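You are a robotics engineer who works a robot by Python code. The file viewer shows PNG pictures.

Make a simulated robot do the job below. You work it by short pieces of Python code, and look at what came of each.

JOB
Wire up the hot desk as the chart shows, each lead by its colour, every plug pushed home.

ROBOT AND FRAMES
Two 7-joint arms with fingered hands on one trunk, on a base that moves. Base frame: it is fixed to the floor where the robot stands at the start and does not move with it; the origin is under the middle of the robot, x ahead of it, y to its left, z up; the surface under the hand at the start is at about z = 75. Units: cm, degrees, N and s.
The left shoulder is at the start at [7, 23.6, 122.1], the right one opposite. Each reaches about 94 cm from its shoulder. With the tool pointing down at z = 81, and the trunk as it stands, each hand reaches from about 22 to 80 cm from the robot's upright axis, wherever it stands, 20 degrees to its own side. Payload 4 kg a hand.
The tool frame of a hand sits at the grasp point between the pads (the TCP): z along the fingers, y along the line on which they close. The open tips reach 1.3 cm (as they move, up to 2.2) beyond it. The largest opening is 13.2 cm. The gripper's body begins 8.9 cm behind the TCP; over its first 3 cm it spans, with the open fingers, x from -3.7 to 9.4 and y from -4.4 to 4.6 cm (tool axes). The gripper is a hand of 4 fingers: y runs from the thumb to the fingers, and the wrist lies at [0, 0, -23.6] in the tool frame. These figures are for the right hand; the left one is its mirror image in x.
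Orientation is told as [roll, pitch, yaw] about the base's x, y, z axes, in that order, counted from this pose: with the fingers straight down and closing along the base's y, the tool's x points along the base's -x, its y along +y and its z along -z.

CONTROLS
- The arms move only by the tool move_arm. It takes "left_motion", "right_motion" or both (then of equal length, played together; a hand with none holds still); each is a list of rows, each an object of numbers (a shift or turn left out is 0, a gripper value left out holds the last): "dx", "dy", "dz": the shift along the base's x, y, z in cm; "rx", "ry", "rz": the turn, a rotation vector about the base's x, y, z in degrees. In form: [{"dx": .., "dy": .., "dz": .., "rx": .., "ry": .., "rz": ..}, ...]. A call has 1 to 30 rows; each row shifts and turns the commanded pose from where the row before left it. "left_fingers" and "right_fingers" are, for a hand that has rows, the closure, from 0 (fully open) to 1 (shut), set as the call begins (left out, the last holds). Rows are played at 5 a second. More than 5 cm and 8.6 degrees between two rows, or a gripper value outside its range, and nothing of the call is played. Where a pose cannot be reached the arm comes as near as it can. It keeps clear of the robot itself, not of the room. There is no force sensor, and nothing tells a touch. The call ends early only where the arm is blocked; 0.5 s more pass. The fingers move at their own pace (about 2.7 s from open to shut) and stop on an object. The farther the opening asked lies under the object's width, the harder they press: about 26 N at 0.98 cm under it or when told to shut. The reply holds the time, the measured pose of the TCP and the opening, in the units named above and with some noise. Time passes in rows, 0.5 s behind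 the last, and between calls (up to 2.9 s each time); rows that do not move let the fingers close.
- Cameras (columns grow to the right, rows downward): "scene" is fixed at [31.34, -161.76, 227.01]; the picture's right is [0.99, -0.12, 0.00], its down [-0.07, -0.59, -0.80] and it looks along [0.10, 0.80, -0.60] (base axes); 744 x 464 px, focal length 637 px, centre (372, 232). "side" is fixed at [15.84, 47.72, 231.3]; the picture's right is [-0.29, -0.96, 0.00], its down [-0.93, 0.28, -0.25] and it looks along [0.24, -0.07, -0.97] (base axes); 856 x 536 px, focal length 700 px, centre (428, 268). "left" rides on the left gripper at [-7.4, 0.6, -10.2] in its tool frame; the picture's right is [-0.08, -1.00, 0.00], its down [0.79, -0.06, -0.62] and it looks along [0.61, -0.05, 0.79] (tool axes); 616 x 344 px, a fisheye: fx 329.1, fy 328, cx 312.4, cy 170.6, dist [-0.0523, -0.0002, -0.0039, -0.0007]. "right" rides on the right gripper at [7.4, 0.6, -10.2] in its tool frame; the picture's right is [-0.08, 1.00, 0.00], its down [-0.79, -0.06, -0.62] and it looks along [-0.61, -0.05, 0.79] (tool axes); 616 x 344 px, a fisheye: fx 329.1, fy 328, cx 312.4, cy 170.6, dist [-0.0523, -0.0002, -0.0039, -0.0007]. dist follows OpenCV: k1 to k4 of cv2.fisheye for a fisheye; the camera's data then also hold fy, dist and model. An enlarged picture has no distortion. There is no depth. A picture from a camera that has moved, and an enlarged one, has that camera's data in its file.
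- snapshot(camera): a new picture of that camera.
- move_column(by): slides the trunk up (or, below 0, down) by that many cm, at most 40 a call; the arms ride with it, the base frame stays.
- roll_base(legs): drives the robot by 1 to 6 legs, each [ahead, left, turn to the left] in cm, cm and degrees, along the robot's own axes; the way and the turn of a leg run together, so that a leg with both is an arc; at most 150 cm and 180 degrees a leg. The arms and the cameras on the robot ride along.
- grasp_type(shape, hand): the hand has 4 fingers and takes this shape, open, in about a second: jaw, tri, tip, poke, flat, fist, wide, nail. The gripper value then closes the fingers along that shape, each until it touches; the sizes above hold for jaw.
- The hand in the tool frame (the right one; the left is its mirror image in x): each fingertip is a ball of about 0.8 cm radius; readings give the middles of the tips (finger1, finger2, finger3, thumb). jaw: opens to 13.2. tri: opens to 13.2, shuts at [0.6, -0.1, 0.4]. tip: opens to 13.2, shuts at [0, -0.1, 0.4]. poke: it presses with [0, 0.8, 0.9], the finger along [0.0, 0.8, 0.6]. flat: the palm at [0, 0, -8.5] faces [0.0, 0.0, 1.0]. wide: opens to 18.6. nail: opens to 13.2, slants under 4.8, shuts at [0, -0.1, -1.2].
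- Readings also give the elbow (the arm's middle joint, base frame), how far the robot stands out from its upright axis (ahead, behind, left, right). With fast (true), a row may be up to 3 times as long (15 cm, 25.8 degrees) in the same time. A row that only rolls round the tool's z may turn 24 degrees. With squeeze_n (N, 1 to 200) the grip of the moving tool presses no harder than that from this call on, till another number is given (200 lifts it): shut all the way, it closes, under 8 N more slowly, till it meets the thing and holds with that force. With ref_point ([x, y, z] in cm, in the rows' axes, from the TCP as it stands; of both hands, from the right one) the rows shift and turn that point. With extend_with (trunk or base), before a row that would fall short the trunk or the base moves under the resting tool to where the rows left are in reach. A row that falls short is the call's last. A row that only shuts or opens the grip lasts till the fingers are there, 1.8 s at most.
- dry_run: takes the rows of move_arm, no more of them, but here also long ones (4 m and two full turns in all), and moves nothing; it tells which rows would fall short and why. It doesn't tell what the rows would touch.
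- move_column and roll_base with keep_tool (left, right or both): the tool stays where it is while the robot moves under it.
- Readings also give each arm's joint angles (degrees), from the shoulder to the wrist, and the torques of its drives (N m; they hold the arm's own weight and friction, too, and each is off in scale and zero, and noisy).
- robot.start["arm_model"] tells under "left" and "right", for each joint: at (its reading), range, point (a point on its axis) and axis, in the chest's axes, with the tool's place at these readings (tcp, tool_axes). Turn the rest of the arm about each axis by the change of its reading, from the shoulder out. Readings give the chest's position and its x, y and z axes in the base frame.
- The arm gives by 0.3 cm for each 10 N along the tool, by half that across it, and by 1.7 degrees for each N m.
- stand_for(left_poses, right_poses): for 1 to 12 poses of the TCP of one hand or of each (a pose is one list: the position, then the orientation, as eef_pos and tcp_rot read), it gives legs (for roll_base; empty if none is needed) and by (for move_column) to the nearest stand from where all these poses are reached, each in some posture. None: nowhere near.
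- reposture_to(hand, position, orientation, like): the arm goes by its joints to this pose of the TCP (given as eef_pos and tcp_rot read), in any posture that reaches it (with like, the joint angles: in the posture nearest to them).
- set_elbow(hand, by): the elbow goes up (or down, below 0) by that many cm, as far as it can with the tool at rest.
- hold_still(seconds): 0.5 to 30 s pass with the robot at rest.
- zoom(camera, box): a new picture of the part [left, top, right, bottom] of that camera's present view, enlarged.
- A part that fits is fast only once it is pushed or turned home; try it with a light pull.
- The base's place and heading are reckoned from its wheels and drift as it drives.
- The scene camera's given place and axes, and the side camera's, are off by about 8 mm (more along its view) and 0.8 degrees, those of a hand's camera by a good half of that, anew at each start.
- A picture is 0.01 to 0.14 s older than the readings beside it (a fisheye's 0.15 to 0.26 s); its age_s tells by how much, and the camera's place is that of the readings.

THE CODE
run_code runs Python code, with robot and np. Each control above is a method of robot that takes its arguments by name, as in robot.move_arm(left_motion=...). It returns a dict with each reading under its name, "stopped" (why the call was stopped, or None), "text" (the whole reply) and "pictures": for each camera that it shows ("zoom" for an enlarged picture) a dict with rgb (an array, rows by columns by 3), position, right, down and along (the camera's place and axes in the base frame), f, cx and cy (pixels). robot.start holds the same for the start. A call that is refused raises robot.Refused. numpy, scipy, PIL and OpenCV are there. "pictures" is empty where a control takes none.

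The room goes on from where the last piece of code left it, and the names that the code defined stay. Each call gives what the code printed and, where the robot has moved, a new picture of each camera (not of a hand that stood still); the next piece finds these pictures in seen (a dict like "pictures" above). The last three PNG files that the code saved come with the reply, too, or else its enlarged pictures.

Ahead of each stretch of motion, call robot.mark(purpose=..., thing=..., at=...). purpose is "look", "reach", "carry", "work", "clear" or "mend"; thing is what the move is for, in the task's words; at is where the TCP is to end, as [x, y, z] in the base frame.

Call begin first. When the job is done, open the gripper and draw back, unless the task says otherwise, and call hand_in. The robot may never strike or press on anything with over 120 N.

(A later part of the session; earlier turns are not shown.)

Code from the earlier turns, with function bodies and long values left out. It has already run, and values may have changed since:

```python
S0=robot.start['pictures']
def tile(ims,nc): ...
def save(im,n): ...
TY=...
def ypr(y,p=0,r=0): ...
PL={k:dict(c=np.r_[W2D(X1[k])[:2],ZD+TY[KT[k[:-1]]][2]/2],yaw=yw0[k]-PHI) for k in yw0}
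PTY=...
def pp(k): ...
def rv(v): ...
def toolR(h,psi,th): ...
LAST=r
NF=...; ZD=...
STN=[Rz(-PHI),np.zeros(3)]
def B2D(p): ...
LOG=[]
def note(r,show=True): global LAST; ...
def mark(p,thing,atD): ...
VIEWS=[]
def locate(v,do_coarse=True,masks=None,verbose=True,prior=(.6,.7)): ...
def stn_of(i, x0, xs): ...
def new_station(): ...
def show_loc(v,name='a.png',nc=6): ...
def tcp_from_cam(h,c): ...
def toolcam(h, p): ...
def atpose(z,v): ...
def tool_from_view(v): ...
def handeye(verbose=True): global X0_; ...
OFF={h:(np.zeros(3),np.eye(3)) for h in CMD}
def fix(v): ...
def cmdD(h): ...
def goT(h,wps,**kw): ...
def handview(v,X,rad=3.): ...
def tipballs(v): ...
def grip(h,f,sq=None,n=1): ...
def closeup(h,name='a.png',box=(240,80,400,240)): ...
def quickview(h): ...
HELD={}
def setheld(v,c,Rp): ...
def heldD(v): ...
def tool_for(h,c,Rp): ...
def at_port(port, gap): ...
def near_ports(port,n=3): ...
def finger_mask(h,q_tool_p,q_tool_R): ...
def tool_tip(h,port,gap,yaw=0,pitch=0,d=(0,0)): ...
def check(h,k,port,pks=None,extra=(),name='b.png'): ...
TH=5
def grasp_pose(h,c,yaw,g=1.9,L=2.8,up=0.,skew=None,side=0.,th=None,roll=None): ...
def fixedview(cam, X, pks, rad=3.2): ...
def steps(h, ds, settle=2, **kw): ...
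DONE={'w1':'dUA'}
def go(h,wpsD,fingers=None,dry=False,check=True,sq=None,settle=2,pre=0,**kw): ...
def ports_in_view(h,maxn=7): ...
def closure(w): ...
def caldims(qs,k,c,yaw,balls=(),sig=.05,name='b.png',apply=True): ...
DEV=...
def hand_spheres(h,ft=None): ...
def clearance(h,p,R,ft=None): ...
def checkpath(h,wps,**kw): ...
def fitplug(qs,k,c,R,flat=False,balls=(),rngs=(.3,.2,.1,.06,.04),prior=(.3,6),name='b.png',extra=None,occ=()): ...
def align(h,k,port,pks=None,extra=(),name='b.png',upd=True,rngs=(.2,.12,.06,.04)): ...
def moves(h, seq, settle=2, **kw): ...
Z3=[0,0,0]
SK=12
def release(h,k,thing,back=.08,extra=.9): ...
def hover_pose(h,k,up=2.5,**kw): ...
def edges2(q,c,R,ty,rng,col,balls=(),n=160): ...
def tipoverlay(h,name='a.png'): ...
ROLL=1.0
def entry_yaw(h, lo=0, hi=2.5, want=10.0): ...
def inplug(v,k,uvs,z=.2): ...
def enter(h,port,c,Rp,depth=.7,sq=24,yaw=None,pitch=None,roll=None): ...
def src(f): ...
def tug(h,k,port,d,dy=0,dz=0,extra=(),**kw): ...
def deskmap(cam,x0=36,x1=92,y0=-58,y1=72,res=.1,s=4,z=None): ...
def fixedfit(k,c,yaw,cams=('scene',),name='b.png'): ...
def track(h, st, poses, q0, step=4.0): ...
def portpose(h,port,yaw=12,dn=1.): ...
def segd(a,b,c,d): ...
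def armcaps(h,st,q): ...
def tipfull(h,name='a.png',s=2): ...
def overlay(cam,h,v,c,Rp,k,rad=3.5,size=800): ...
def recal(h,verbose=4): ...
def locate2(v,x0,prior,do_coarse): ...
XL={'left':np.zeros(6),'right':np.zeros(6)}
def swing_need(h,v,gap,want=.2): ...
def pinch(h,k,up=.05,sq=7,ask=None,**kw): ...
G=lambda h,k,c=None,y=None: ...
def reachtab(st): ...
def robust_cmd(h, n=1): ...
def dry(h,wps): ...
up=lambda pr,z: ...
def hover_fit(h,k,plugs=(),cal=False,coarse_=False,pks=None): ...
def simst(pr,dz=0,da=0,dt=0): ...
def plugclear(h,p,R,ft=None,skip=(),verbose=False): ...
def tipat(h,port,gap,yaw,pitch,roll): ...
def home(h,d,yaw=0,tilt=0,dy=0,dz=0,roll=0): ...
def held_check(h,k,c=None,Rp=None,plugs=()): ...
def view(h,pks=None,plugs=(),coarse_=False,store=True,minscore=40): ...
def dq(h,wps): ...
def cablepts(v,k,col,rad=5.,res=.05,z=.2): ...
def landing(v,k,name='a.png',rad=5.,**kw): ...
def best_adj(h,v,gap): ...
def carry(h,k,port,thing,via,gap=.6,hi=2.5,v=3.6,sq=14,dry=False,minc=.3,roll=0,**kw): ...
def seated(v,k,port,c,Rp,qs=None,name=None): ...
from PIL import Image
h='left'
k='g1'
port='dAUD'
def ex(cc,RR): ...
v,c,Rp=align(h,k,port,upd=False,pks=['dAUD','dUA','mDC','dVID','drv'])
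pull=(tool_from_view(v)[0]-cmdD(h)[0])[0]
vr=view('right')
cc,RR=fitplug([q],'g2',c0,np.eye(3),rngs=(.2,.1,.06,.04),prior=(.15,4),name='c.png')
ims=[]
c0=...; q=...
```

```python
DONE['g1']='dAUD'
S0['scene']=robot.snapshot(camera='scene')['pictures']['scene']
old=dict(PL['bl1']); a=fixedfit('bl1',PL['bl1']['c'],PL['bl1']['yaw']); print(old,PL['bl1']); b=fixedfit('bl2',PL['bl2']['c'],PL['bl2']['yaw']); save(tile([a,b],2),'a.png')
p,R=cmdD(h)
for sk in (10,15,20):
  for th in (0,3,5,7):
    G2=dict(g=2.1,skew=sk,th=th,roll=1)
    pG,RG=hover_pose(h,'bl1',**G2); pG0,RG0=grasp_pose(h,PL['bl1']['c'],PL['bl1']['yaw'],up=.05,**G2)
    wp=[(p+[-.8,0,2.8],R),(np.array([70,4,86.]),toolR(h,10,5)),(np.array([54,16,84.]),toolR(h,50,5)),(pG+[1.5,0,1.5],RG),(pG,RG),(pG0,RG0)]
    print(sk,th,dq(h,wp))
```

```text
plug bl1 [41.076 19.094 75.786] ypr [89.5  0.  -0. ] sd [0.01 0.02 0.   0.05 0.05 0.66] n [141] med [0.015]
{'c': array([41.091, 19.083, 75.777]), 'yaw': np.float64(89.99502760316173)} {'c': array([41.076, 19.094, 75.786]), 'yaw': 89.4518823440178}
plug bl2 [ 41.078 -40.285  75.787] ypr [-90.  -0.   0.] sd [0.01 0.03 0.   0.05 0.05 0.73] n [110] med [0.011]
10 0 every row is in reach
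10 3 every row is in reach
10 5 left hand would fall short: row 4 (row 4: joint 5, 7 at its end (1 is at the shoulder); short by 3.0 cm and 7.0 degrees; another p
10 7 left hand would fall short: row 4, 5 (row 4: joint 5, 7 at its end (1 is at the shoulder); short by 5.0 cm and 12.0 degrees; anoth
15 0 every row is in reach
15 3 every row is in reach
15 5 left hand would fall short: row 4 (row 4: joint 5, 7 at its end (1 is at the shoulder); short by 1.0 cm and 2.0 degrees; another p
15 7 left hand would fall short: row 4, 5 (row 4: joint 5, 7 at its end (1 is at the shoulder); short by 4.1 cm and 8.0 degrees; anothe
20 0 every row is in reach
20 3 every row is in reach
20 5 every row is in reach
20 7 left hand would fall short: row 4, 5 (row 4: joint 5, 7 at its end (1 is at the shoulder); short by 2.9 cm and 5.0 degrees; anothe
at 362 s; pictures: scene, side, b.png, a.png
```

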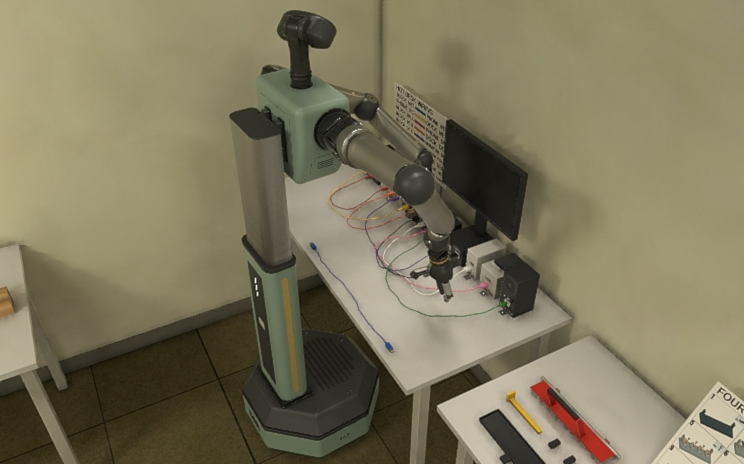

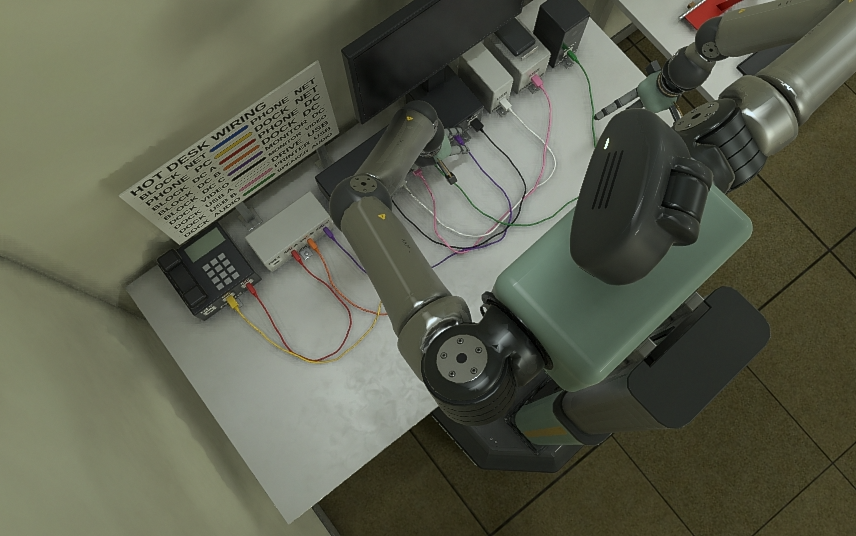

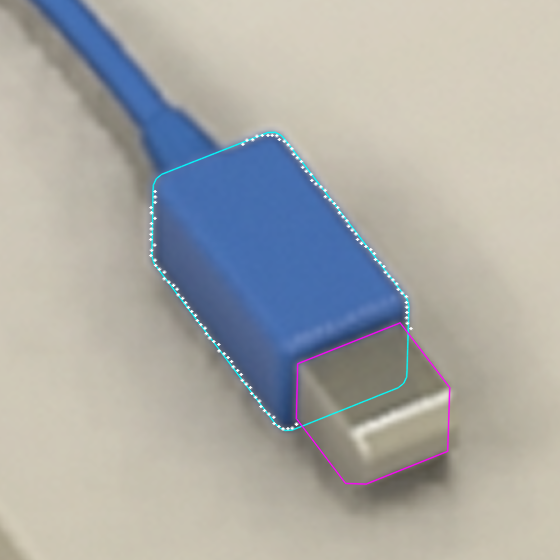

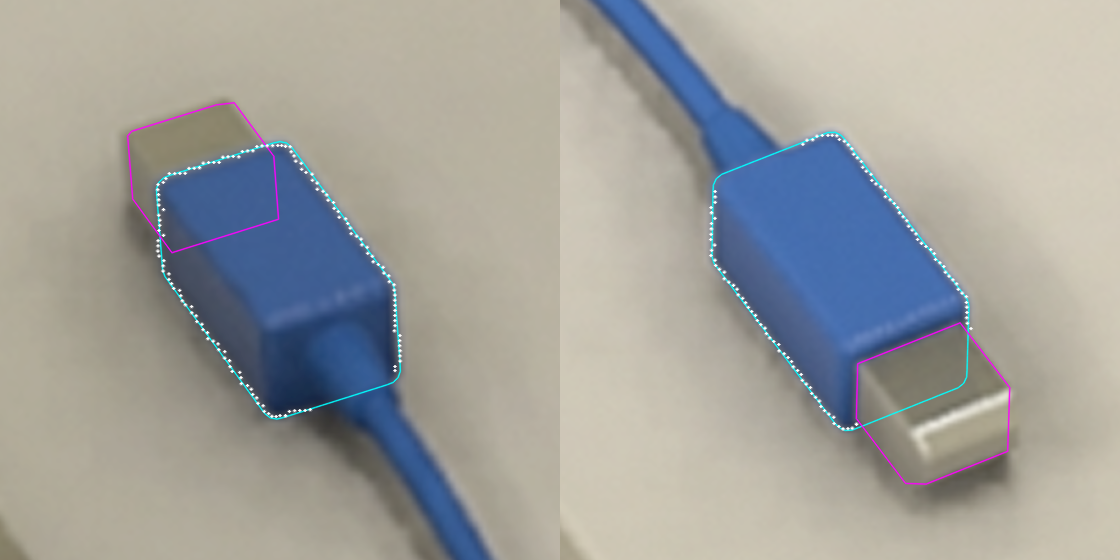

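```python
print(DEV,SK,TH,ROLL,TY['NET'])
keep=HELD[h]
def virt(G2,skew_eff):
    G=dict(G2); G['skew']=skew_eff
    c0=np.array([50,0,ZD+.645]); p,R=grasp_pose(h,c0,0.,up=.05,**G)
    return (R.T@(c0-p),R.T@np.eye(3))
ftN=[[-2.3,7.8,.38],[0,1.25,.42],[2.3,7.8,.38],[0,-1.6,.2]]
for po in ('pNET','bNET'):
  for th in (0,3,5,7):
    for ro,pr in ((1,0),(3.5,-1.5)):
        out=[]
        for se in (4,7,10,13):
            HELD[h]=virt(dict(g=2.05,th=th,roll=ro),se)
            p,R=tipat(h,po,-TY['NET'][4]-.1,0,0,pr); out.append((se,round(float(clearance(h,p,R,ftN)),2),plugclear(h,p,R,ft=ftN)))
        print(po,'th',th,'roll',ro,out)
HELD[h]=keep
```

```text
{'phone': (46.3, 62.3, 84.5), 'block': (25.8, 43.6, 84.6), 'dock': (-3.6, 23.2, 82.7), 'mon': (-18.2, -6.3, 82.9), 'drv': (-26.4, -21.1, 86.4), 'prn': (-38, -29.5, 85.5), 'spk': (-48.4, -41, 91.0)} 12 5 1.0 [2.79, 1.49, 1.29, 0.15, 1.2, 1.17, 0.8]
pNET th 0 roll 1 [(4, -0.94, 0.56), (7, -0.62, 0.48), (10, -0.29, 0.42), (13, 0.05, 0.38)]
pNET th 0 roll 3.5 [(4, -0.96, 0.74), (7, -0.64, 0.66), (10, -0.32, 0.61), (13, 0.0, 0.58)]
pNET th 3 roll 1 [(4, -0.77, 0.58), (7, -0.41, 0.5), (10, -0.08, 0.44), (13, 0.25, 0.41)]
pNET th 3 roll 3.5 [(4, -0.78, 0.76), (7, -0.43, 0.68), (10, -0.11, 0.62), (13, 0.21, 0.59)]
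pNET th 5 roll 1 [(4, -0.7, 0.59), (7, -0.32, 0.52), (10, 0.05, 0.46), (13, 0.39, 0.43)]
pNET th 5 roll 3.5 [(4, -0.7, 0.78), (7, -0.34, 0.7), (10, 0.03, 0.64), (13, 0.35, 0.6)]
pNET th 7 roll 1 [(4, -0.62, 0.62), (7, -0.25, 0.54), (10, 0.13, 0.49), (13, 0.51, 0.45)]
pNET th 7 roll 3.5 [(4, -0.63, 0.8), (7, -0.26, 0.72), (10, 0.11, 0.66), (13, 0.48, 0.63)]
bNET th 0 roll 1 [(4, -0.94, -0.61), (7, -0.62, -0.69), (10, -0.29, -0.74), (13, -0.36, -0.77)]
bNET th 0 roll 3.5 [(4, -0.96, -0.45), (7, -0.64, -0.53), (10, -0.32, -0.57), (13, -0.4, -0.58)]
bNET th 3 roll 1 [(4, -0.77, -0.56), (7, -0.41, -0.62), (10, -0.08, -0.66), (13, -0.14, -0.69)]
bNET th 3 roll 3.5 [(4, -0.78, -0.39), (7, -0.43, -0.44), (10, -0.11, -0.46), (13, -0.18, -0.46)]
bNET th 5 roll 1 [(4, -0.7, -0.51), (7, -0.32, -0.57), (10, 0.05, -0.6), (13, -0.0, -0.63)]
bNET th 5 roll 3.5 [(4, -0.7, -0.32), (7, -0.34, -0.36), (10, 0.03, -0.37), (13, -0.04, -0.38)]
bNET th 7 roll 1 [(4, -0.62, -0.45), (7, -0.25, -0.53), (10, 0.13, -0.59), (13, 0.14, -0.61)]
bNET th 7 roll 3.5 [(4, -0.63, -0.25), (7, -0.26, -0.28), (10, 0.11, -0.29), (13, 0.1, -0.29)]
at 362 s; pictures: none, as the robot has not moved
```

```python
release(h,'g1','green lead, plug in DOCK AUDIO',back=.3,extra=.6); recal(h,verbose=False)
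print(OFF[h][0])
k='bl1'; GK=dict(g=2.05,skew=15,th=3,roll=1)
p,R=cmdD(h); pG,RG=hover_pose(h,k,**GK); pG0,RG0=grasp_pose(h,PL[k]['c'],PL[k]['yaw'],up=.05,**GK)
wp=[(p+[-.8,0,2.8],R),(np.array([70,4,86.]),toolR(h,10,4)),(np.array([54,15,84.]),toolR(h,50,3)),(pG+[1.5,0,1.5],RG),(pG,RG)]
checkpath(h,wp,blend=1.8)
print(goT(h,wp,blend=1.8,dry=True))
```

```text
opened to 1.69
[-0.005  0.166 -0.018]
clearance [ 0.8  2.6  5.3  8.  10.7 12.5 14.4 16.4 18.6 20.9 23.8 26.9 30.2 32.4 33.2]
17 every row is in reach
left fingertips at the last pose, as now bent (base frame): [[39.6, 30.3, 78.5], [32.8, 31.9, 78.4], [40.2, 35.0, 79.2], [30.1, 31.6, 78.5]]
None
at 363 s; pictures: scene, left, side
```

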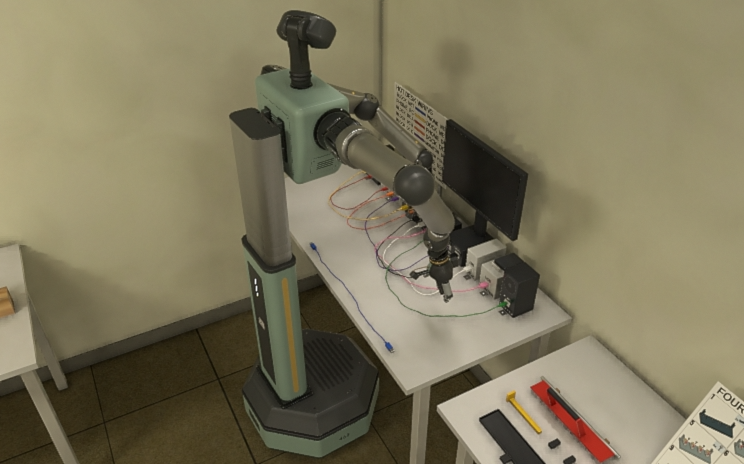

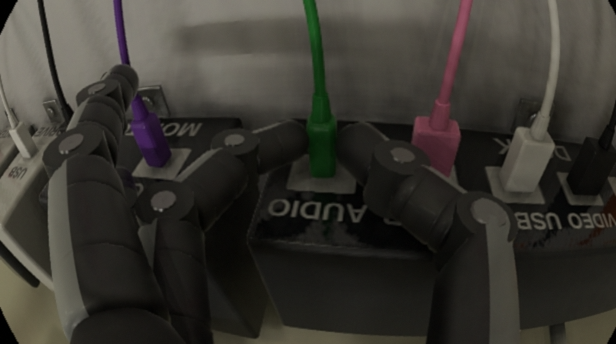

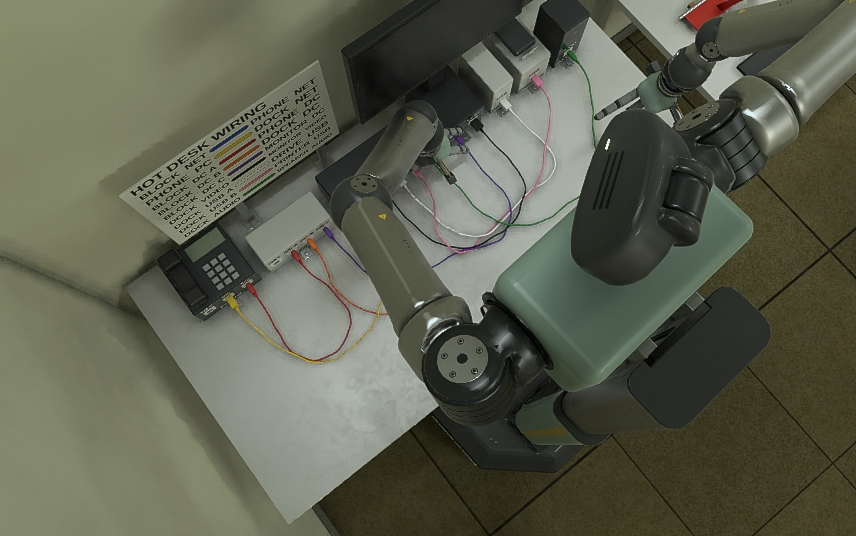

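```python
v=view(h,['dAUD','dUA','mDC','dVID','drv']); c0=pp('dAUD')-[1.42,0,0]
seated(v,'g1','dAUD',c0,ypr(0,0,-5),name='a.png')
p,R=tool_from_view(v); print(LAST[h+'_fingertips'])
plugclear(h,p,R,verbose=True)
ft=[[-2.3,10.5,-1.3],[0,2.1,.55],[2.3,10.5,-1.3],[0,-2.2,.3]]
for dz in (0,.5,1): plugclear(h,p+[0,0,dz],R,ft=ft,verbose=True)
```

```text
left dev [ 0.009  0.054  0.067  0.093 -0.014  0.008] sd [0.034 0.027 0.033 0.059 0.191 0.05 ] med 0.12 scores [90, 90, 90] {'dAUD': 18, 'dUA': 19, 'mDC': 31, 'dVID': 23, 'drv': 24}
plug g1 [82.872 -1.205 79.356] ypr [-1.3  1.1 -9.3] sd [0.04 0.02 0.1  1.66 3.99 0.62] n [88] med [0.005]
seated gap 0.058
[[-2.29, 7.82, 0.29], [0.06, 1.19, 0.45], [2.24, 8.9, -0.1], [0.01, -1.48, 0.17]]
{'mDC': (1.18, 25), 'dUB': (0.38, 17), 'dAUD': (-0.24, 12)}
{'dUB': (-0.12, 17), 'dAUD': (0.62, 12)}
{'dUB': (0.38, 17), 'dAUD': (0.8, 12)}
{'dUB': (0.67, 16), 'dAUD': (1.07, 16)}
at 363 s; pictures: a.png
```

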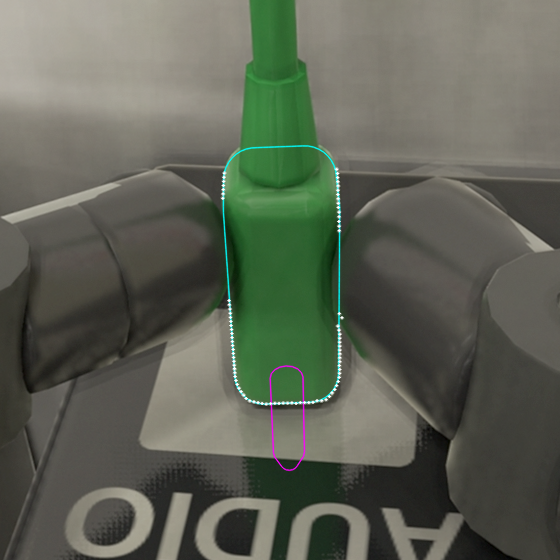

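```python
mark('reach','blue lead, left plug',pG0)
r=goT(h,wp,blend=1.8,fingers=closure(2.15))
if r is not None:
    v=hover_fit(h,k,pks=[]); landing(v,k,**GK)
```

```text
left t 366.3 D [41.423 18.499 79.107] meas-cmd(D) [0.266 0.269 0.117] [-0.07  0.17  0.11] w 2.15 q [43.0, 23.6, -120.4, 118.8, -71.3, -62.9, 168.7] chest z 139.74
   elbow [ 56.  42. 115.]
hand - cmd [ 0.653 -0.145  0.033]
plug bl1 [41.36  18.997 75.785] ypr [89.9  0.  -0. ] sd [0.01 0.01 0.   0.05 0.05 0.39] n [122] med [0.009]
moved by [ 0.284 -0.096 -0.001] 0.4
[-1.12 -1.8   0.2 ]
[-0.19  1.85  0.26]
at 366 s; pictures: scene, left, side, b.png, a.png
```

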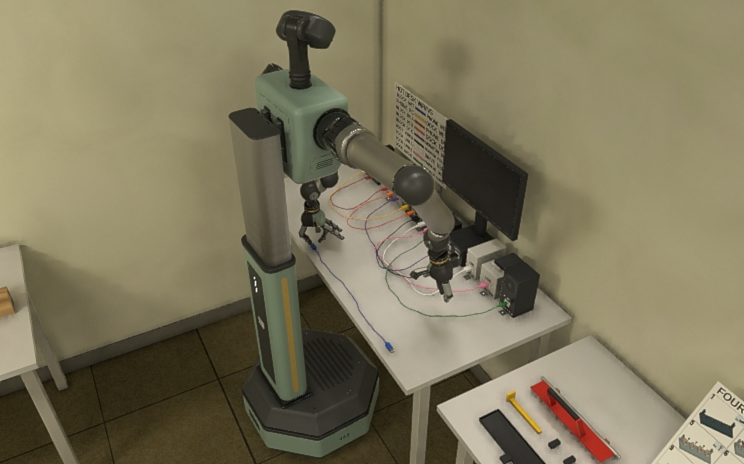

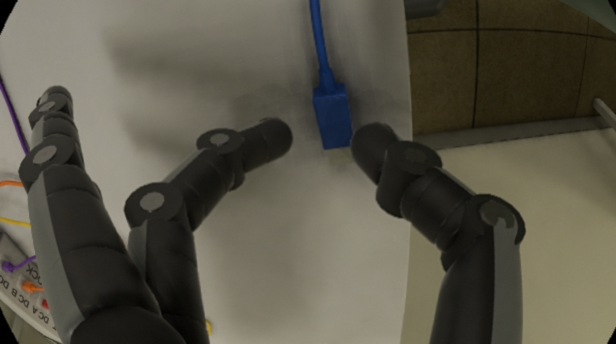

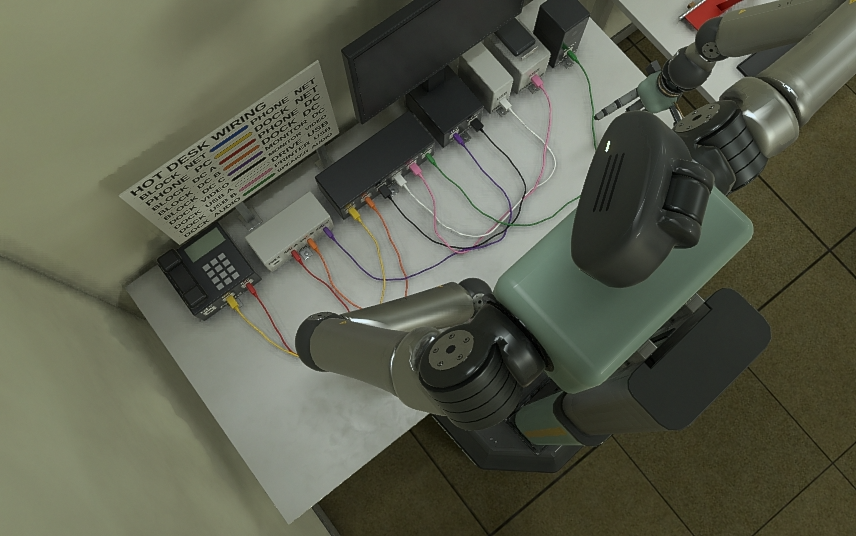

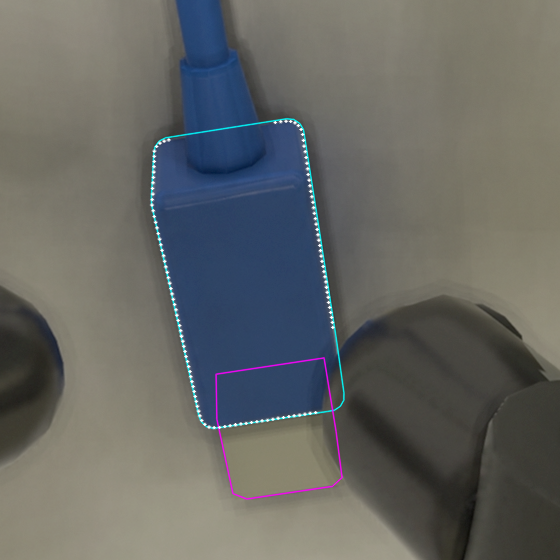

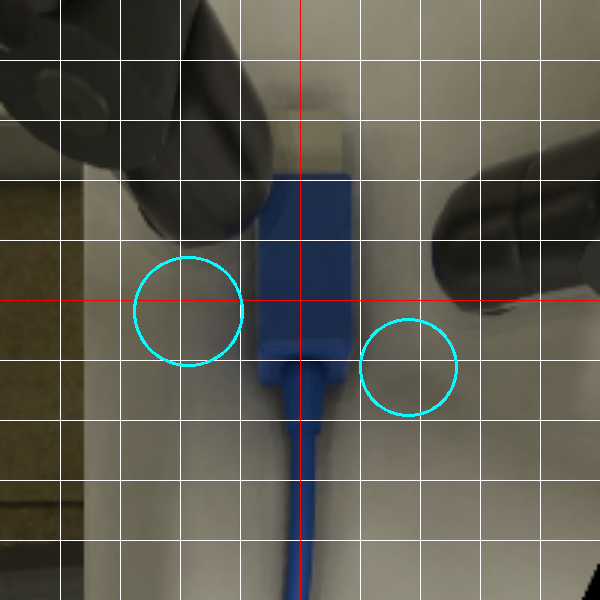

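```python
GK=dict(g=2.1,skew=14,th=3,roll=1)
pG0,RG0=grasp_pose(h,PL[k]['c'],PL[k]['yaw'],up=.05,**GK); p,R=cmdD(h)
tg=pG0+[.12,-.12,0]
r=goT(h,[(np.r_[tg[:2],(p[2]+tg[2])/2],RG0),(tg,RG0)],n=4,blend=.5,settle=1,fingers=closure(2.6))
v=view(h,pks=[]); p,R=tool_from_view(v); print('hand-target',p-pG0,'tips over desk',[float((p+R@np.array(t))[2]-ZD).__round__(2) for t in LAST[h+'_fingertips']])
c,Rp=fitplug([handview(v,PL[k]['c'])],k,PL[k]['c'],ypr(PL[k]['yaw']),flat=True,balls=tipballs(v),rngs=(.3,.2,.1,.06,.04),prior=(.6,6)); print([(Rp.T@(b-c)).round(2) for b,_ in tipballs(v)])
```

```text
left t 367.5 D [41.029 18.562 76.777] meas-cmd(D) [0.116 0.45  0.269] [ 0.17  0.06 -0.08] w 2.64 q [37.4, 27.9, -116.5, 114.5, -61.0, -64.9, 153.7] chest z 139.93
   elbow [ 53.  44. 114.]
hand-target [-0.364  0.137  0.027] tips over desk [2.61, 0.95, 2.92, 1.03]
plug bl1 [41.059 19.061 75.785] ypr [89.4  0.  -0. ] sd [0.   0.01 0.   0.05 0.05 0.32] n [136] med [0.008]
[array([-1.07, -2.  ,  0.31]), array([-0.14,  2.14,  0.2 ])]
at 368 s; pictures: scene, left, side, b.png
```

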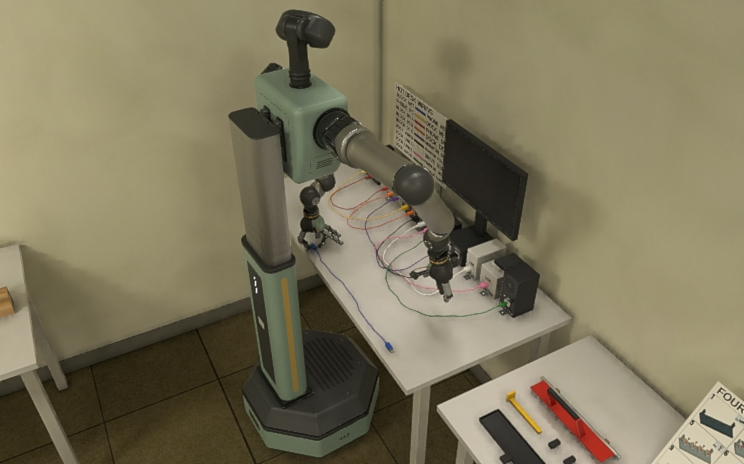

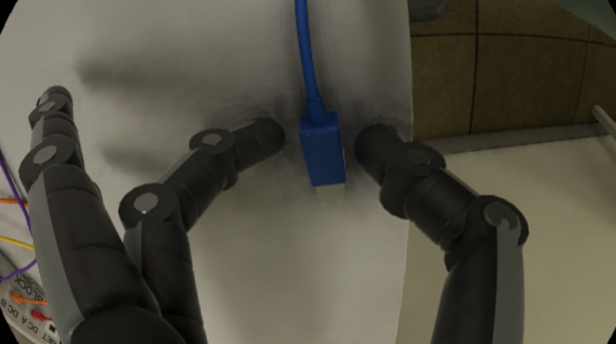

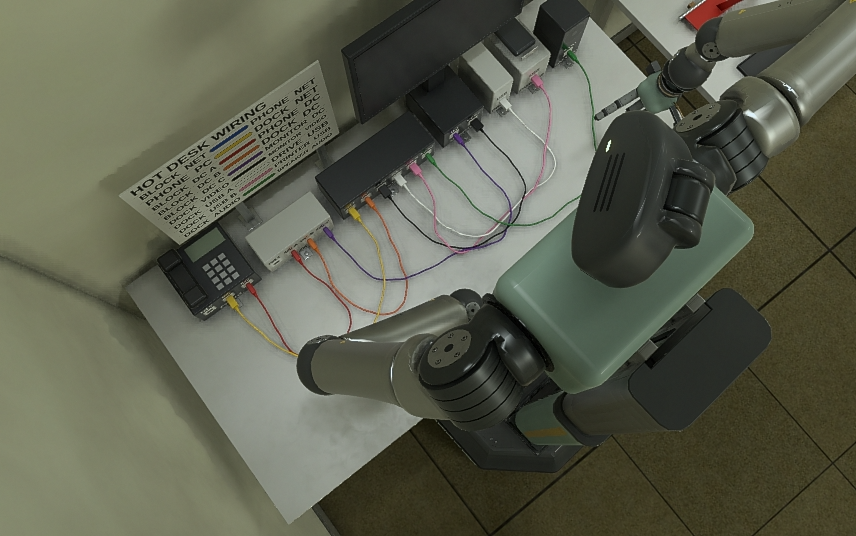

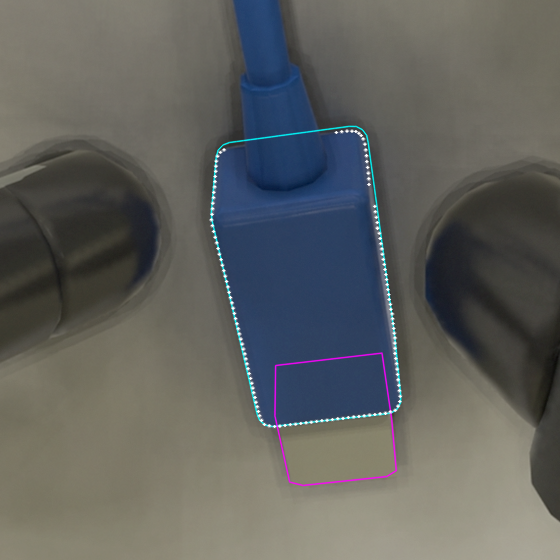

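```python
q=handview(v,c)
c2,R2=fitplug([q],k,c,Rp,balls=tipballs(v),rngs=(.1,.06,.04),prior=(.6,6),extra=lambda cc,RR:np.tile(RR[2,:2]/.005,20))
print([(R2.T@(b-c2)).round(2) for b,_ in tipballs(v)], LAST[h+'_joint torques'])
```

```text
plug bl1 [41.085 19.222 75.609] ypr [90.1 -0.   0. ] sd [0.01 0.03 0.03 0.06 0.06 0.24] n [140] med [0.003]
[array([-1.26, -1.96,  0.48]), array([-0.27,  2.17,  0.38])] [10.59, 1.88, 3.24, 3.6, 0.47, -0.07, -0.01]
at 368 s; pictures: b.png
```

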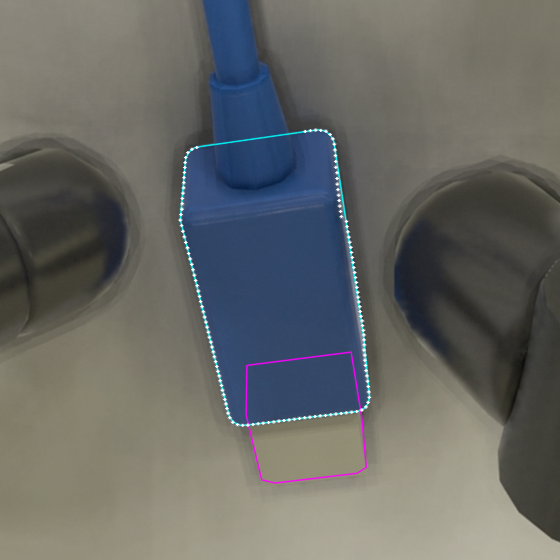

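```python
TYNET0=list(TY['NET'])
c,y=caldims([q],k,c,89.6,tipballs(v),sig=.03); PL[k]=dict(c=c,yaw=y); Rp=ypr(y)
print([(Rp.T@(b-c)).round(2) for b,_ in tipballs(v)])
```

```text
dims [2.729 1.461 1.285 0.145] [41.067 19.087 75.784] 90.2 med 0.27
[array([-1.12, -1.98,  0.31]), array([-0.13,  2.15,  0.2 ])]
at 368 s; pictures: b.png
```

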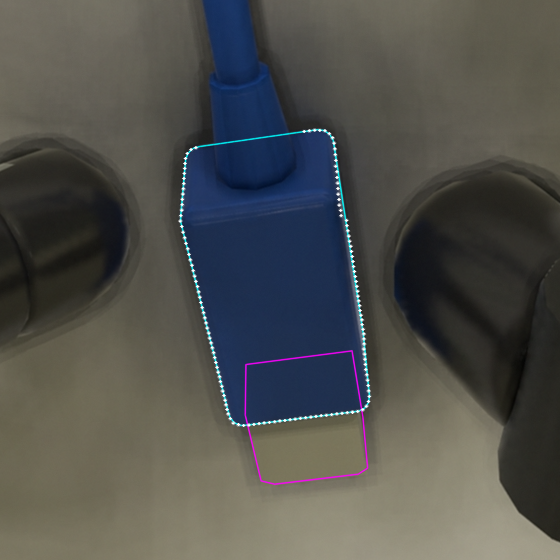

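```python
TY['NET'][:4]=[2.765,1.478,1.288,.148]
r=moves(h,[([0,0,-.05],Z3)],settle=0,left_fingers=closure(.95),squeeze_n=7)
r=grip(h,closure(.95),7,n=1); note(robot.hold_still(seconds=0.5)); print(LAST[h+'_fingertips'],LAST[h+'_grip_width'])
v,c,Rp=held_check(h,k)
```

```text
left t 368.4 D [40.952 18.506 76.757] meas-cmd(D) [0.04  0.395 0.299] [-0.    0.2  -0.17] w 1.51 q [36.6, 28.6, -115.6, 114.8, -60.9, -65.2, 152.7] chest z 139.81
[[-2.3, 10.19, -1.19], [-0.04, 1.35, 0.53], [2.32, 10.35, -1.24], [0.02, -1.83, 0.3]] [12.4, 2.24, 3.86, 3.16, 0.6, -0.54, 0.03]
left t 369.1 D [40.925 18.518 76.727] meas-cmd(D) [0.012 0.406 0.269] [-0.    0.2  -0.17] w 1.47 q [36.7, 28.6, -115.6, 114.7, -60.8, -65.2, 152.6] chest z 139.8
[[-2.31, 9.26, -0.38], [-0.01, 1.07, 0.51], [2.32, 9.22, -0.4], [0.02, -1.83, 0.3]] [12.29, 2.0, 4.13, 2.88, 0.38, -0.58, -0.01]
[[-2.38, 8.61, 0.01], [-0.01, 1.07, 0.51], [2.32, 8.29, 0.25], [0.02, -1.83, 0.3]] 1.47
hand - cmd [-0.596  0.045  0.132] tips over desk [1.43, 0.97, 1.44, 1.14]
plug bl1 [40.805 18.974 75.832] ypr [85.3  0.4  0.3] sd [0.01 0.04 0.06 1.49 0.92 0.36] n [98] med [0.002]
in tool [ 0.689 -0.365  0.806] rel ypr [ 9.9 -1.6  0.7]
tips in plug [array([-0.95, -1.29,  0.28]), array([-0.42,  1.57,  0.26])]
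at 370 s; pictures: scene, left, side, b.png
```

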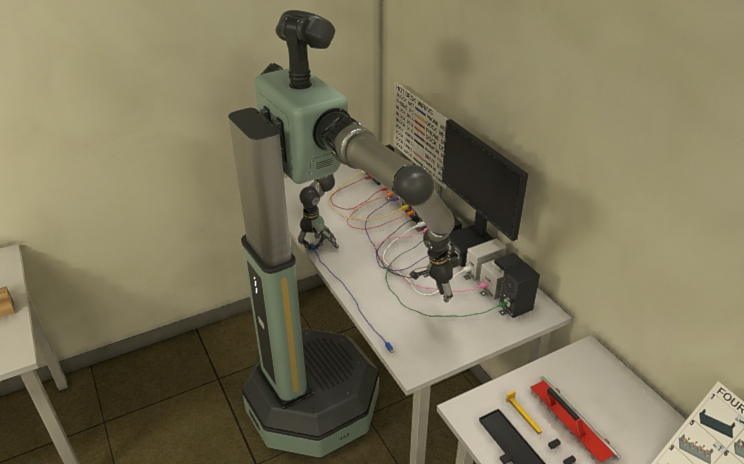

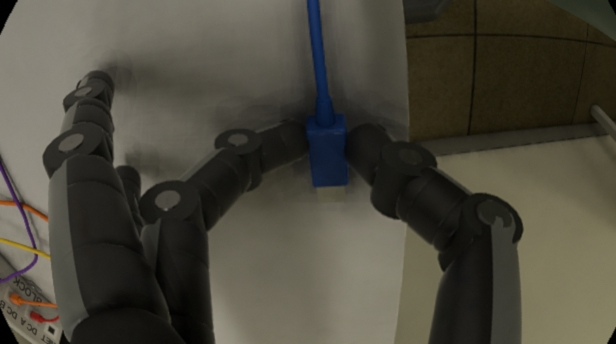

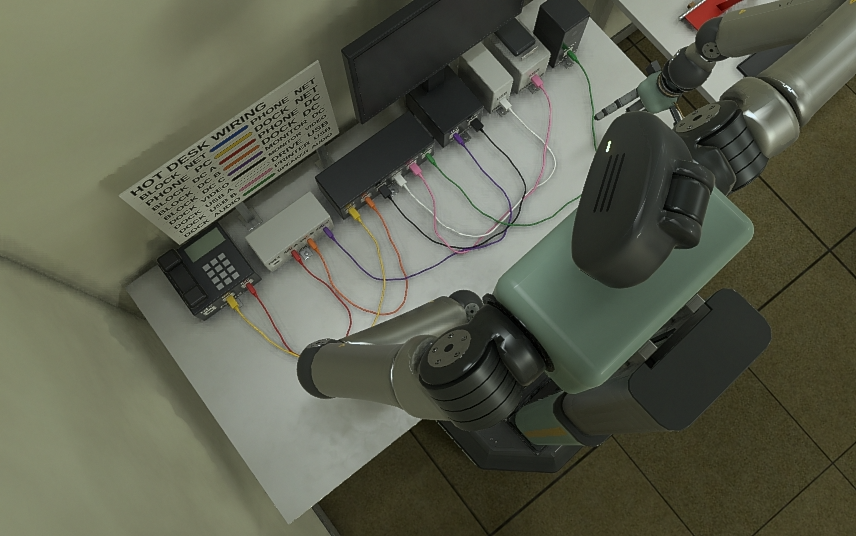

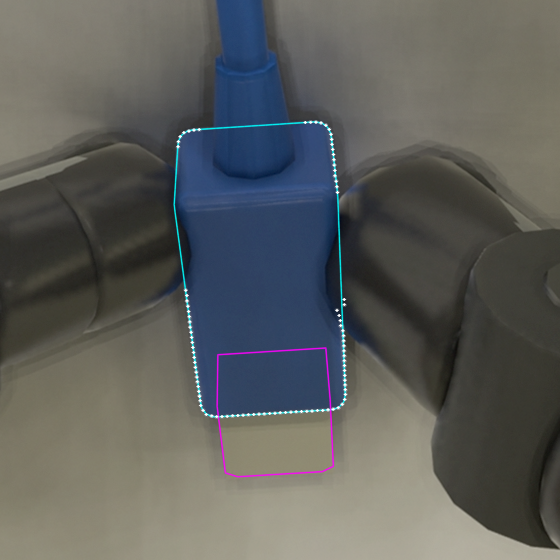

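```python
def chain(pathpts,start0,start1,L=None,n=40):
    X=np.linspace(start0,start1,n+1); l=np.linalg.norm(start1-start0)/n
    P=np.array(pathpts,float); s=np.r_[0,np.cumsum(np.linalg.norm(np.diff(P,axis=0),axis=1))]
    for u in np.arange(0,s[-1],.1):
        X[0]=[np.interp(u,s,P[:,0]),np.interp(u,s,P[:,1])]
        for i in range(1,n+1):
            d=X[i]-X[i-1]; X[i]=X[i-1]+d/np.linalg.norm(d)*l
    return X
a0=np.array([40.8,19.]); a1=np.array([41.08,-40.29])
for pts in ([a0,(43,25),(47,39),(56,52),(68,58.5),(81,59.24)],[a0,(45,24),(51,36),(58,50),(68,58.5),(81,59.24)],[a0,(47,23),(53,33),(58,48),(68,58),(81,59.24)]):
    X=chain(pts,a0,a1); d=X[-1]-X[-3]; print(X[::5].round(0).tolist(),np.degrees(np.arctan2(d[1],d[0])).round(0))
st=None
for nm in ('ST','STAND','stD','st'):
    if nm in globals(): print(nm,globals()[nm])
print(STN)
```

```text
[[81.0, 59.0], [74.0, 59.0], [66.0, 57.0], [60.0, 54.0], [54.0, 49.0], [50.0, 43.0], [47.0, 36.0], [44.0, 29.0], [43.0, 22.0]] -102.0
[[81.0, 59.0], [74.0, 59.0], [67.0, 56.0], [61.0, 52.0], [56.0, 46.0], [53.0, 39.0], [49.0, 33.0], [46.0, 26.0], [43.0, 19.0]] -109.0
[[81.0, 59.0], [74.0, 58.0], [67.0, 56.0], [61.0, 51.0], [57.0, 44.0], [54.0, 38.0], [51.0, 31.0], [47.0, 25.0], [44.0, 18.0]] -114.0
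ST [[ 0.  0.  0. 18.]
 [ 0.  0.  0. 18.]
 [ 0.  0.  0. 18.]
 ...
 [ 0.  0.  0. 18.]
 [ 0.  0.  0. 18.]
 [ 0.  0.  0. 18.]]
st None
[array([[ 0.928,  0.373, -0.001],
       [-0.373,  0.928, -0.001],
       [ 0.   ,  0.001,  1.   ]]), array([0.17 , 0.848, 0.203])]
at 370 s; pictures: none, as the robot has not moved
```

```python
port='pNET'
OFF[h]=(np.array([-.05,.15,-.04]),OFF[h][1])
via=[(41.3,19.8,78.3,84),(46,25,80.5,78),(52,35,81.5,66),(58,48,82,45),(68,57.5,81.5,14),(78.0,59.24,80,-1)]
n=len(via)
wpc=[tool_for(h,np.array(a[:3],float),ypr(a[3],0,0)) for a in via]+[tipat(h,port,-1.2,-1,0,0)]
print(dq(h,wpc))
for c_,y_ in (((43,21),-102),((44,18),-112),((47,15),-118),((50,17),-125)):
    for th in (4,7):
        pa,Ra=grasp_pose(h,np.array(c_),y_,g=2.05,skew=13,th=th,roll=3.5,up=2.5); pb,Rb=grasp_pose(h,np.array(c_),y_,g=2.05,skew=13,th=th,roll=3.5)
        w2=wpc+[(np.array([68,48,86.]),toolR(h,-30,5)),(np.array([55,30,85.]),toolR(h,-85,5)),(pa,Ra),(pb,Rb)]
        print(c_,y_,th,dq(h,w2))
carry(h,k,port,'blue lead, to PHONE NET',via,roll=0,pre=3,dry=True)
```

```text
every row is in reach
(43, 21) -102 4 every row is in reach
(43, 21) -102 7 every row is in reach
(44, 18) -112 4 every row is in reach
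(44, 18) -112 7 every row is in reach
(47, 15) -118 4 every row is in reach
(47, 15) -118 7 every row is in reach
(50, 17) -125 4 every row is in reach
(50, 17) -125 7 every row is in reach
plug clearance [12.23 10.81  8.34  5.69  3.08  1.06  0.44]
clearance [33.9 33.1 31.  28.9 27.2 25.6 24.  22.7 21.6 20.6 19.7 18.5 17.1 15.8 14.6 13.3 10.8  8.1  5.2  3.   2. ]
26 every row is in reach
left fingertips at the last pose, as now bent (base frame): [[52.4, 75.2, 79.9], [53.1, 83.0, 79.4], [56.8, 76.5, 80.0], [52.5, 85.9, 79.5]]
at 370 s; pictures: scene, side
```

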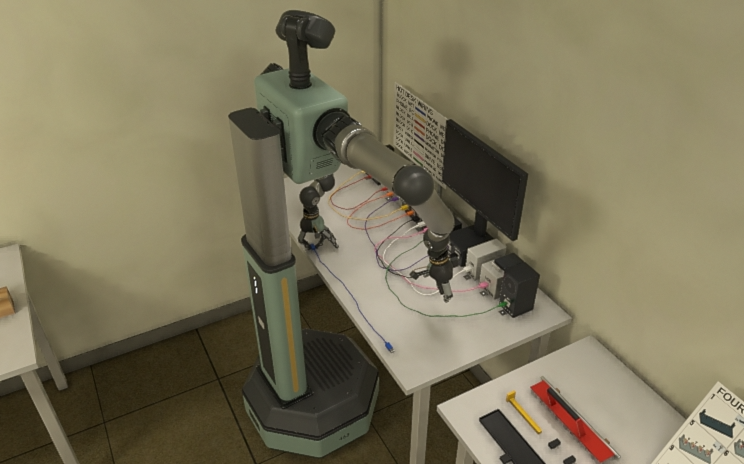

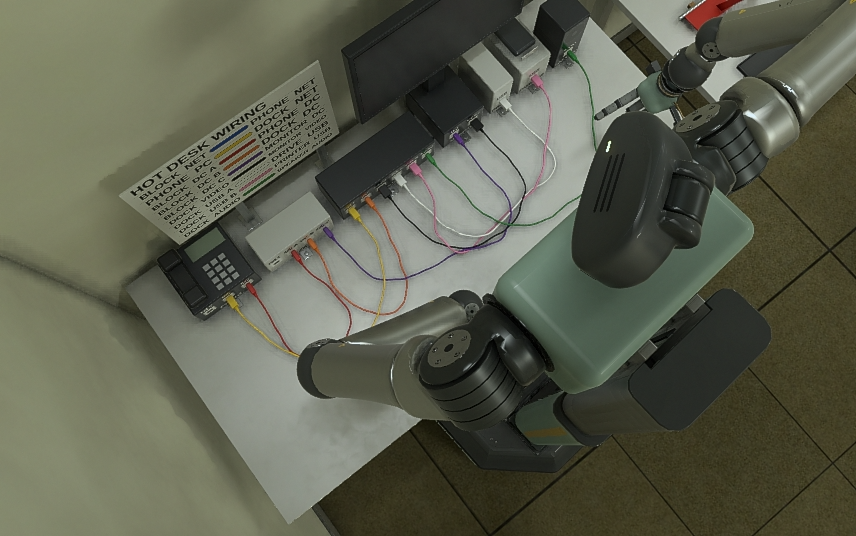

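```python
for e in LOG[-75:]:
    p=B2D(np.array(e['left_eef_pos']))
    if p[1]>34: print(e['clock'],p.round(0),B2D(np.array(e['left_elbow'])).round(0),e['left_joint angles'])
stD=(30.06,5.39,4.4,17.8)
track(h,stD,[(str(i),w) for i,w in enumerate(wpc)],LAST[h+'_joint angles'])
```

```text
236.3 [71. 63. 79.] [ 48.  60. 128.] [51.9, 62.3, -90.7, 67.7, -49.1, -7.7, 74.7]
238.2 [71. 63. 79.] [ 48.  60. 128.] [51.9, 62.2, -90.7, 67.6, -49.1, -7.7, 74.7]
239.9 [71. 64. 79.] [ 48.  60. 128.] [51.9, 62.0, -90.8, 67.3, -49.2, -7.6, 74.6]
240.6 [71. 64. 79.] [ 48.  60. 128.] [51.9, 62.0, -90.8, 67.2, -49.2, -7.5, 74.5]
241.7 [71. 64. 79.] [ 48.  60. 129.] [51.9, 62.3, -90.7, 67.8, -49.1, -7.7, 74.7]
243.2 [71. 63. 79.] [ 48.  60. 129.] [51.9, 62.3, -90.7, 67.8, -49.1, -7.8, 74.7]
248.0 [71. 63. 79.] [ 48.  60. 128.] [52.0, 62.2, -90.7, 67.4, -49.4, -7.5, 74.5]
249.1 [71. 63. 77.] [ 49.  59. 127.] [49.9, 59.1, -91.0, 62.4, -47.0, -6.3, 73.1]
250.6 [71. 63. 77.] [ 49.  59. 127.] [49.9, 59.1, -91.1, 62.4, -47.2, -6.3, 73.1]
251.1 [71. 63. 77.] [ 49.  59. 127.] [49.9, 59.1, -91.1, 62.4, -47.1, -6.3, 73.1]
264.7 [58. 37. 79.] [ 47.  59. 126.] [43.8, 59.8, -98.8, 112.5, -46.2, -42.6, 78.8]
265.9 [58. 37. 77.] [ 47.  58. 124.] [41.9, 58.4, -99.1, 108.8, -42.2, -42.0, 76.6]
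267.2 [58. 37. 77.] [ 47.  58. 125.] [41.9, 58.4, -99.1, 108.7, -42.1, -41.9, 76.5]
267.7 [58. 37. 77.] [ 47.  58. 124.] [41.9, 58.4, -99.1, 108.7, -42.1, -41.9, 76.4]
271.0 [81. 55. 80.] [ 54.  56. 128.] [62.3, 51.3, -100.6, 61.5, -47.6, 2.0, -2.1]
272.9 [82. 54. 80.] [ 56.  55. 128.] [62.7, 47.9, -100.5, 56.1, -49.3, 3.9, -1.8]
274.8 [83. 55. 80.] [ 57.  54. 128.] [63.4, 44.7, -101.5, 50.9, -50.7, 6.6, -4.5]
276.5 [82. 55. 80.] [ 56.  54. 128.] [63.0, 47.2, -100.6, 54.8, -49.4, 4.9, -3.9]
278.2 [82. 54. 80.] [ 56.  54. 128.] [63.0, 47.1, -100.6, 54.9, -49.5, 4.8, -3.9]
290.9 [81. 50. 80.] [ 59.  54. 131.] [74.2, 44.8, -122.0, 68.2, -42.8, 4.2, 10.9]
292.5 [82. 49. 80.] [ 59.  53. 130.] [73.4, 44.1, -120.5, 66.5, -42.5, 4.0, 13.2]
294.2 [82. 49. 80.] [ 58.  54. 131.] [72.5, 46.0, -120.2, 69.3, -38.3, 0.1, 11.8]
295.2 [82. 49. 80.] [ 58.  55. 131.] [73.0, 46.4, -119.9, 69.8, -39.0, 0.4, 11.9]
296.1 [83. 49. 80.] [ 58.  54. 131.] [72.8, 45.6, -119.8, 68.6, -39.4, 1.0, 11.9]
297.2 [82. 49. 80.] [ 58.  55. 131.] [72.8, 47.2, -119.6, 70.7, -38.4, -0.4, 11.8]
299.5 [82. 49. 80.] [ 57.  55. 131.] [72.8, 47.2, -119.6, 71.1, -38.5, -0.5, 11.8]
312.3 [80. 37. 81.] [ 57.  54. 129.] [66.3, 45.6, -107.7, 80.7, -42.8, -6.4, 18.5]
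314.2 [82. 37. 80.] [ 59.  52. 128.] [66.4, 43.2, -107.0, 76.0, -44.3, -4.0, 19.0]
315.7 [82. 37. 80.] [ 59.  52. 128.] [66.9, 41.1, -107.4, 72.4, -45.3, -1.4, 16.0]
317.0 [82. 37. 80.] [ 59.  52. 128.] [66.6, 42.8, -107.1, 75.1, -44.1, -3.0, 16.3]
318.5 [82. 37. 80.] [ 58.  53. 128.] [66.6, 42.6, -107.1, 74.7, -44.2, -2.7, 16.0]
321.5 [58. 36. 87.] [ 50.  59. 130.] [60.8, 60.9, -106.1, 125.0, -63.5, -39.6, 109.3]
326.5 [58. 36. 87.] [ 50.  59. 130.] [61.1, 61.0, -106.0, 125.3, -64.0, -39.4, 109.7]
327.7 [58. 36. 87.] [ 50.  60. 130.] [61.1, 61.0, -106.0, 125.2, -64.0, -39.4, 109.6]
328.4 [58. 36. 87.] [ 50.  60. 130.] [61.1, 60.9, -106.0, 125.2, -64.0, -39.4, 109.6]
328.9 [58. 36. 87.] [ 50.  60. 130.] [61.1, 60.9, -106.0, 125.2, -64.0, -39.3, 109.6]
334.5 [58. 36. 87.] [ 50.  60. 130.] [61.3, 61.1, -106.0, 125.7, -64.3, -39.4, 110.0]
336.6 [58. 36. 87.] [ 50.  60. 130.] [61.2, 61.1, -106.0, 125.6, -64.3, -39.4, 109.9]
338.2 [58. 36. 87.] [ 50.  59. 130.] [61.2, 61.0, -106.0, 125.5, -64.3, -39.4, 109.9]
339.2 [58. 36. 87.] [ 50.  59. 130.] [61.3, 61.0, -106.0, 125.4, -64.3, -39.2, 109.8]
339.9 [58. 36. 87.] [ 50.  59. 130.] [61.3, 61.0, -106.0, 125.4, -64.3, -39.3, 109.8]
341.0 [58. 36. 87.] [ 49.  59. 130.] [61.2, 61.1, -106.0, 125.7, -64.3, -39.5, 110.0]
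342.7 [58. 36. 87.] [ 49.  59. 130.] [61.2, 61.1, -106.0, 125.7, -64.3, -39.5, 109.9]
345.1 [58. 36. 87.] [ 50.  60. 130.] [61.2, 61.0, -106.0, 125.5, -64.3, -39.4, 109.9]
0      [  34.   30. -108.  118.  -76.  -66.  160.] err 0.0 margin 8 elbow [ 51.  45. 113.]
1      [  43.   41. -109.  124.  -67.  -60.  143.] err 0.0 margin 17 elbow [ 52.  51. 119.]
2      [  53.   61. -112.  124.  -48.  -47.  101.] err 0.0 margin 20 elbow [ 47.  59. 127.]
3      [  59.   76. -111.  113.  -41.  -27.   58.] err 0.0 margin 31 elbow [ 42.  63. 133.]
4      [  65.   70. -110.   88.  -43.   -7.   16.] err 0.0 margin 37 elbow [ 45.  62. 133.]
5      [  67.   53. -111.   61.  -46.    7.   -3.] err 0.0 margin 36 elbow [ 54.  57. 130.]
6      [  66.   42. -112.   42.  -47.   15.   -6.] err 0.0 margin 35 elbow [ 58.  52. 128.]
at 370 s; pictures: none, as the robot has not moved
```

```python
r=carry(h,k,port,'blue lead, to PHONE NET',via,roll=0,pre=3)
XL[h]=np.zeros(6)
v,c,Rp=align(h,k,port); VIEWS.append(v); plugclear(h,*tool_from_view(v),verbose=True)
```

```text
plug clearance [12.23 10.81  8.34  5.69  3.08  1.06  0.44]
clearance [33.9 33.1 31.  28.9 27.2 25.6 24.  22.7 21.6 20.6 19.7 18.5 17.1 15.8 14.6 13.3 10.8  8.1  5.2  3.   2. ]
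left t 375.0 D [80.538 59.224 80.122] meas-cmd(D) [ 0.162  0.346 -0.015] [-0.18  0.16  0.13] w 1.4 q [68.9, 46.9, -117.1, 51.9, -43.2, 13.4, 0.0] chest z 140.04
   elbow [ 57.  54. 130.]
left dev [ 0.039 -0.03   0.035 -0.042 -0.019  0.039] sd [0.059 0.037 0.053 0.11  0.202 0.116] med 0.09 scores [60, 60] {'pNET': 36, 'pPC': 17, 'bA': 27}
hand - cmd [ 0.162  0.065 -0.07 ]
plug bl1 [81.259 59.214 79.255] ypr [-2.8 -0.2  0.9] sd [0.04 0.01 0.06 1.23 1.87 0.52] n [91] med [0.002]
in tool [ 0.691 -0.272  0.807] rel ypr [ 7.3 -2.1  2. ]
TIP - PORT [-0.458 -0.156 -0.064]  front-face gap 1.656  hand clearance 1.77
tips in plug [array([-0.87, -1.31,  0.42]), array([-0.53,  1.41,  0.34])] [0.19, -0.06]
{'pPC': (1.41, 7), 'pDC': (0.47, 6)}
at 375 s; pictures: scene, left, side, b.png
```

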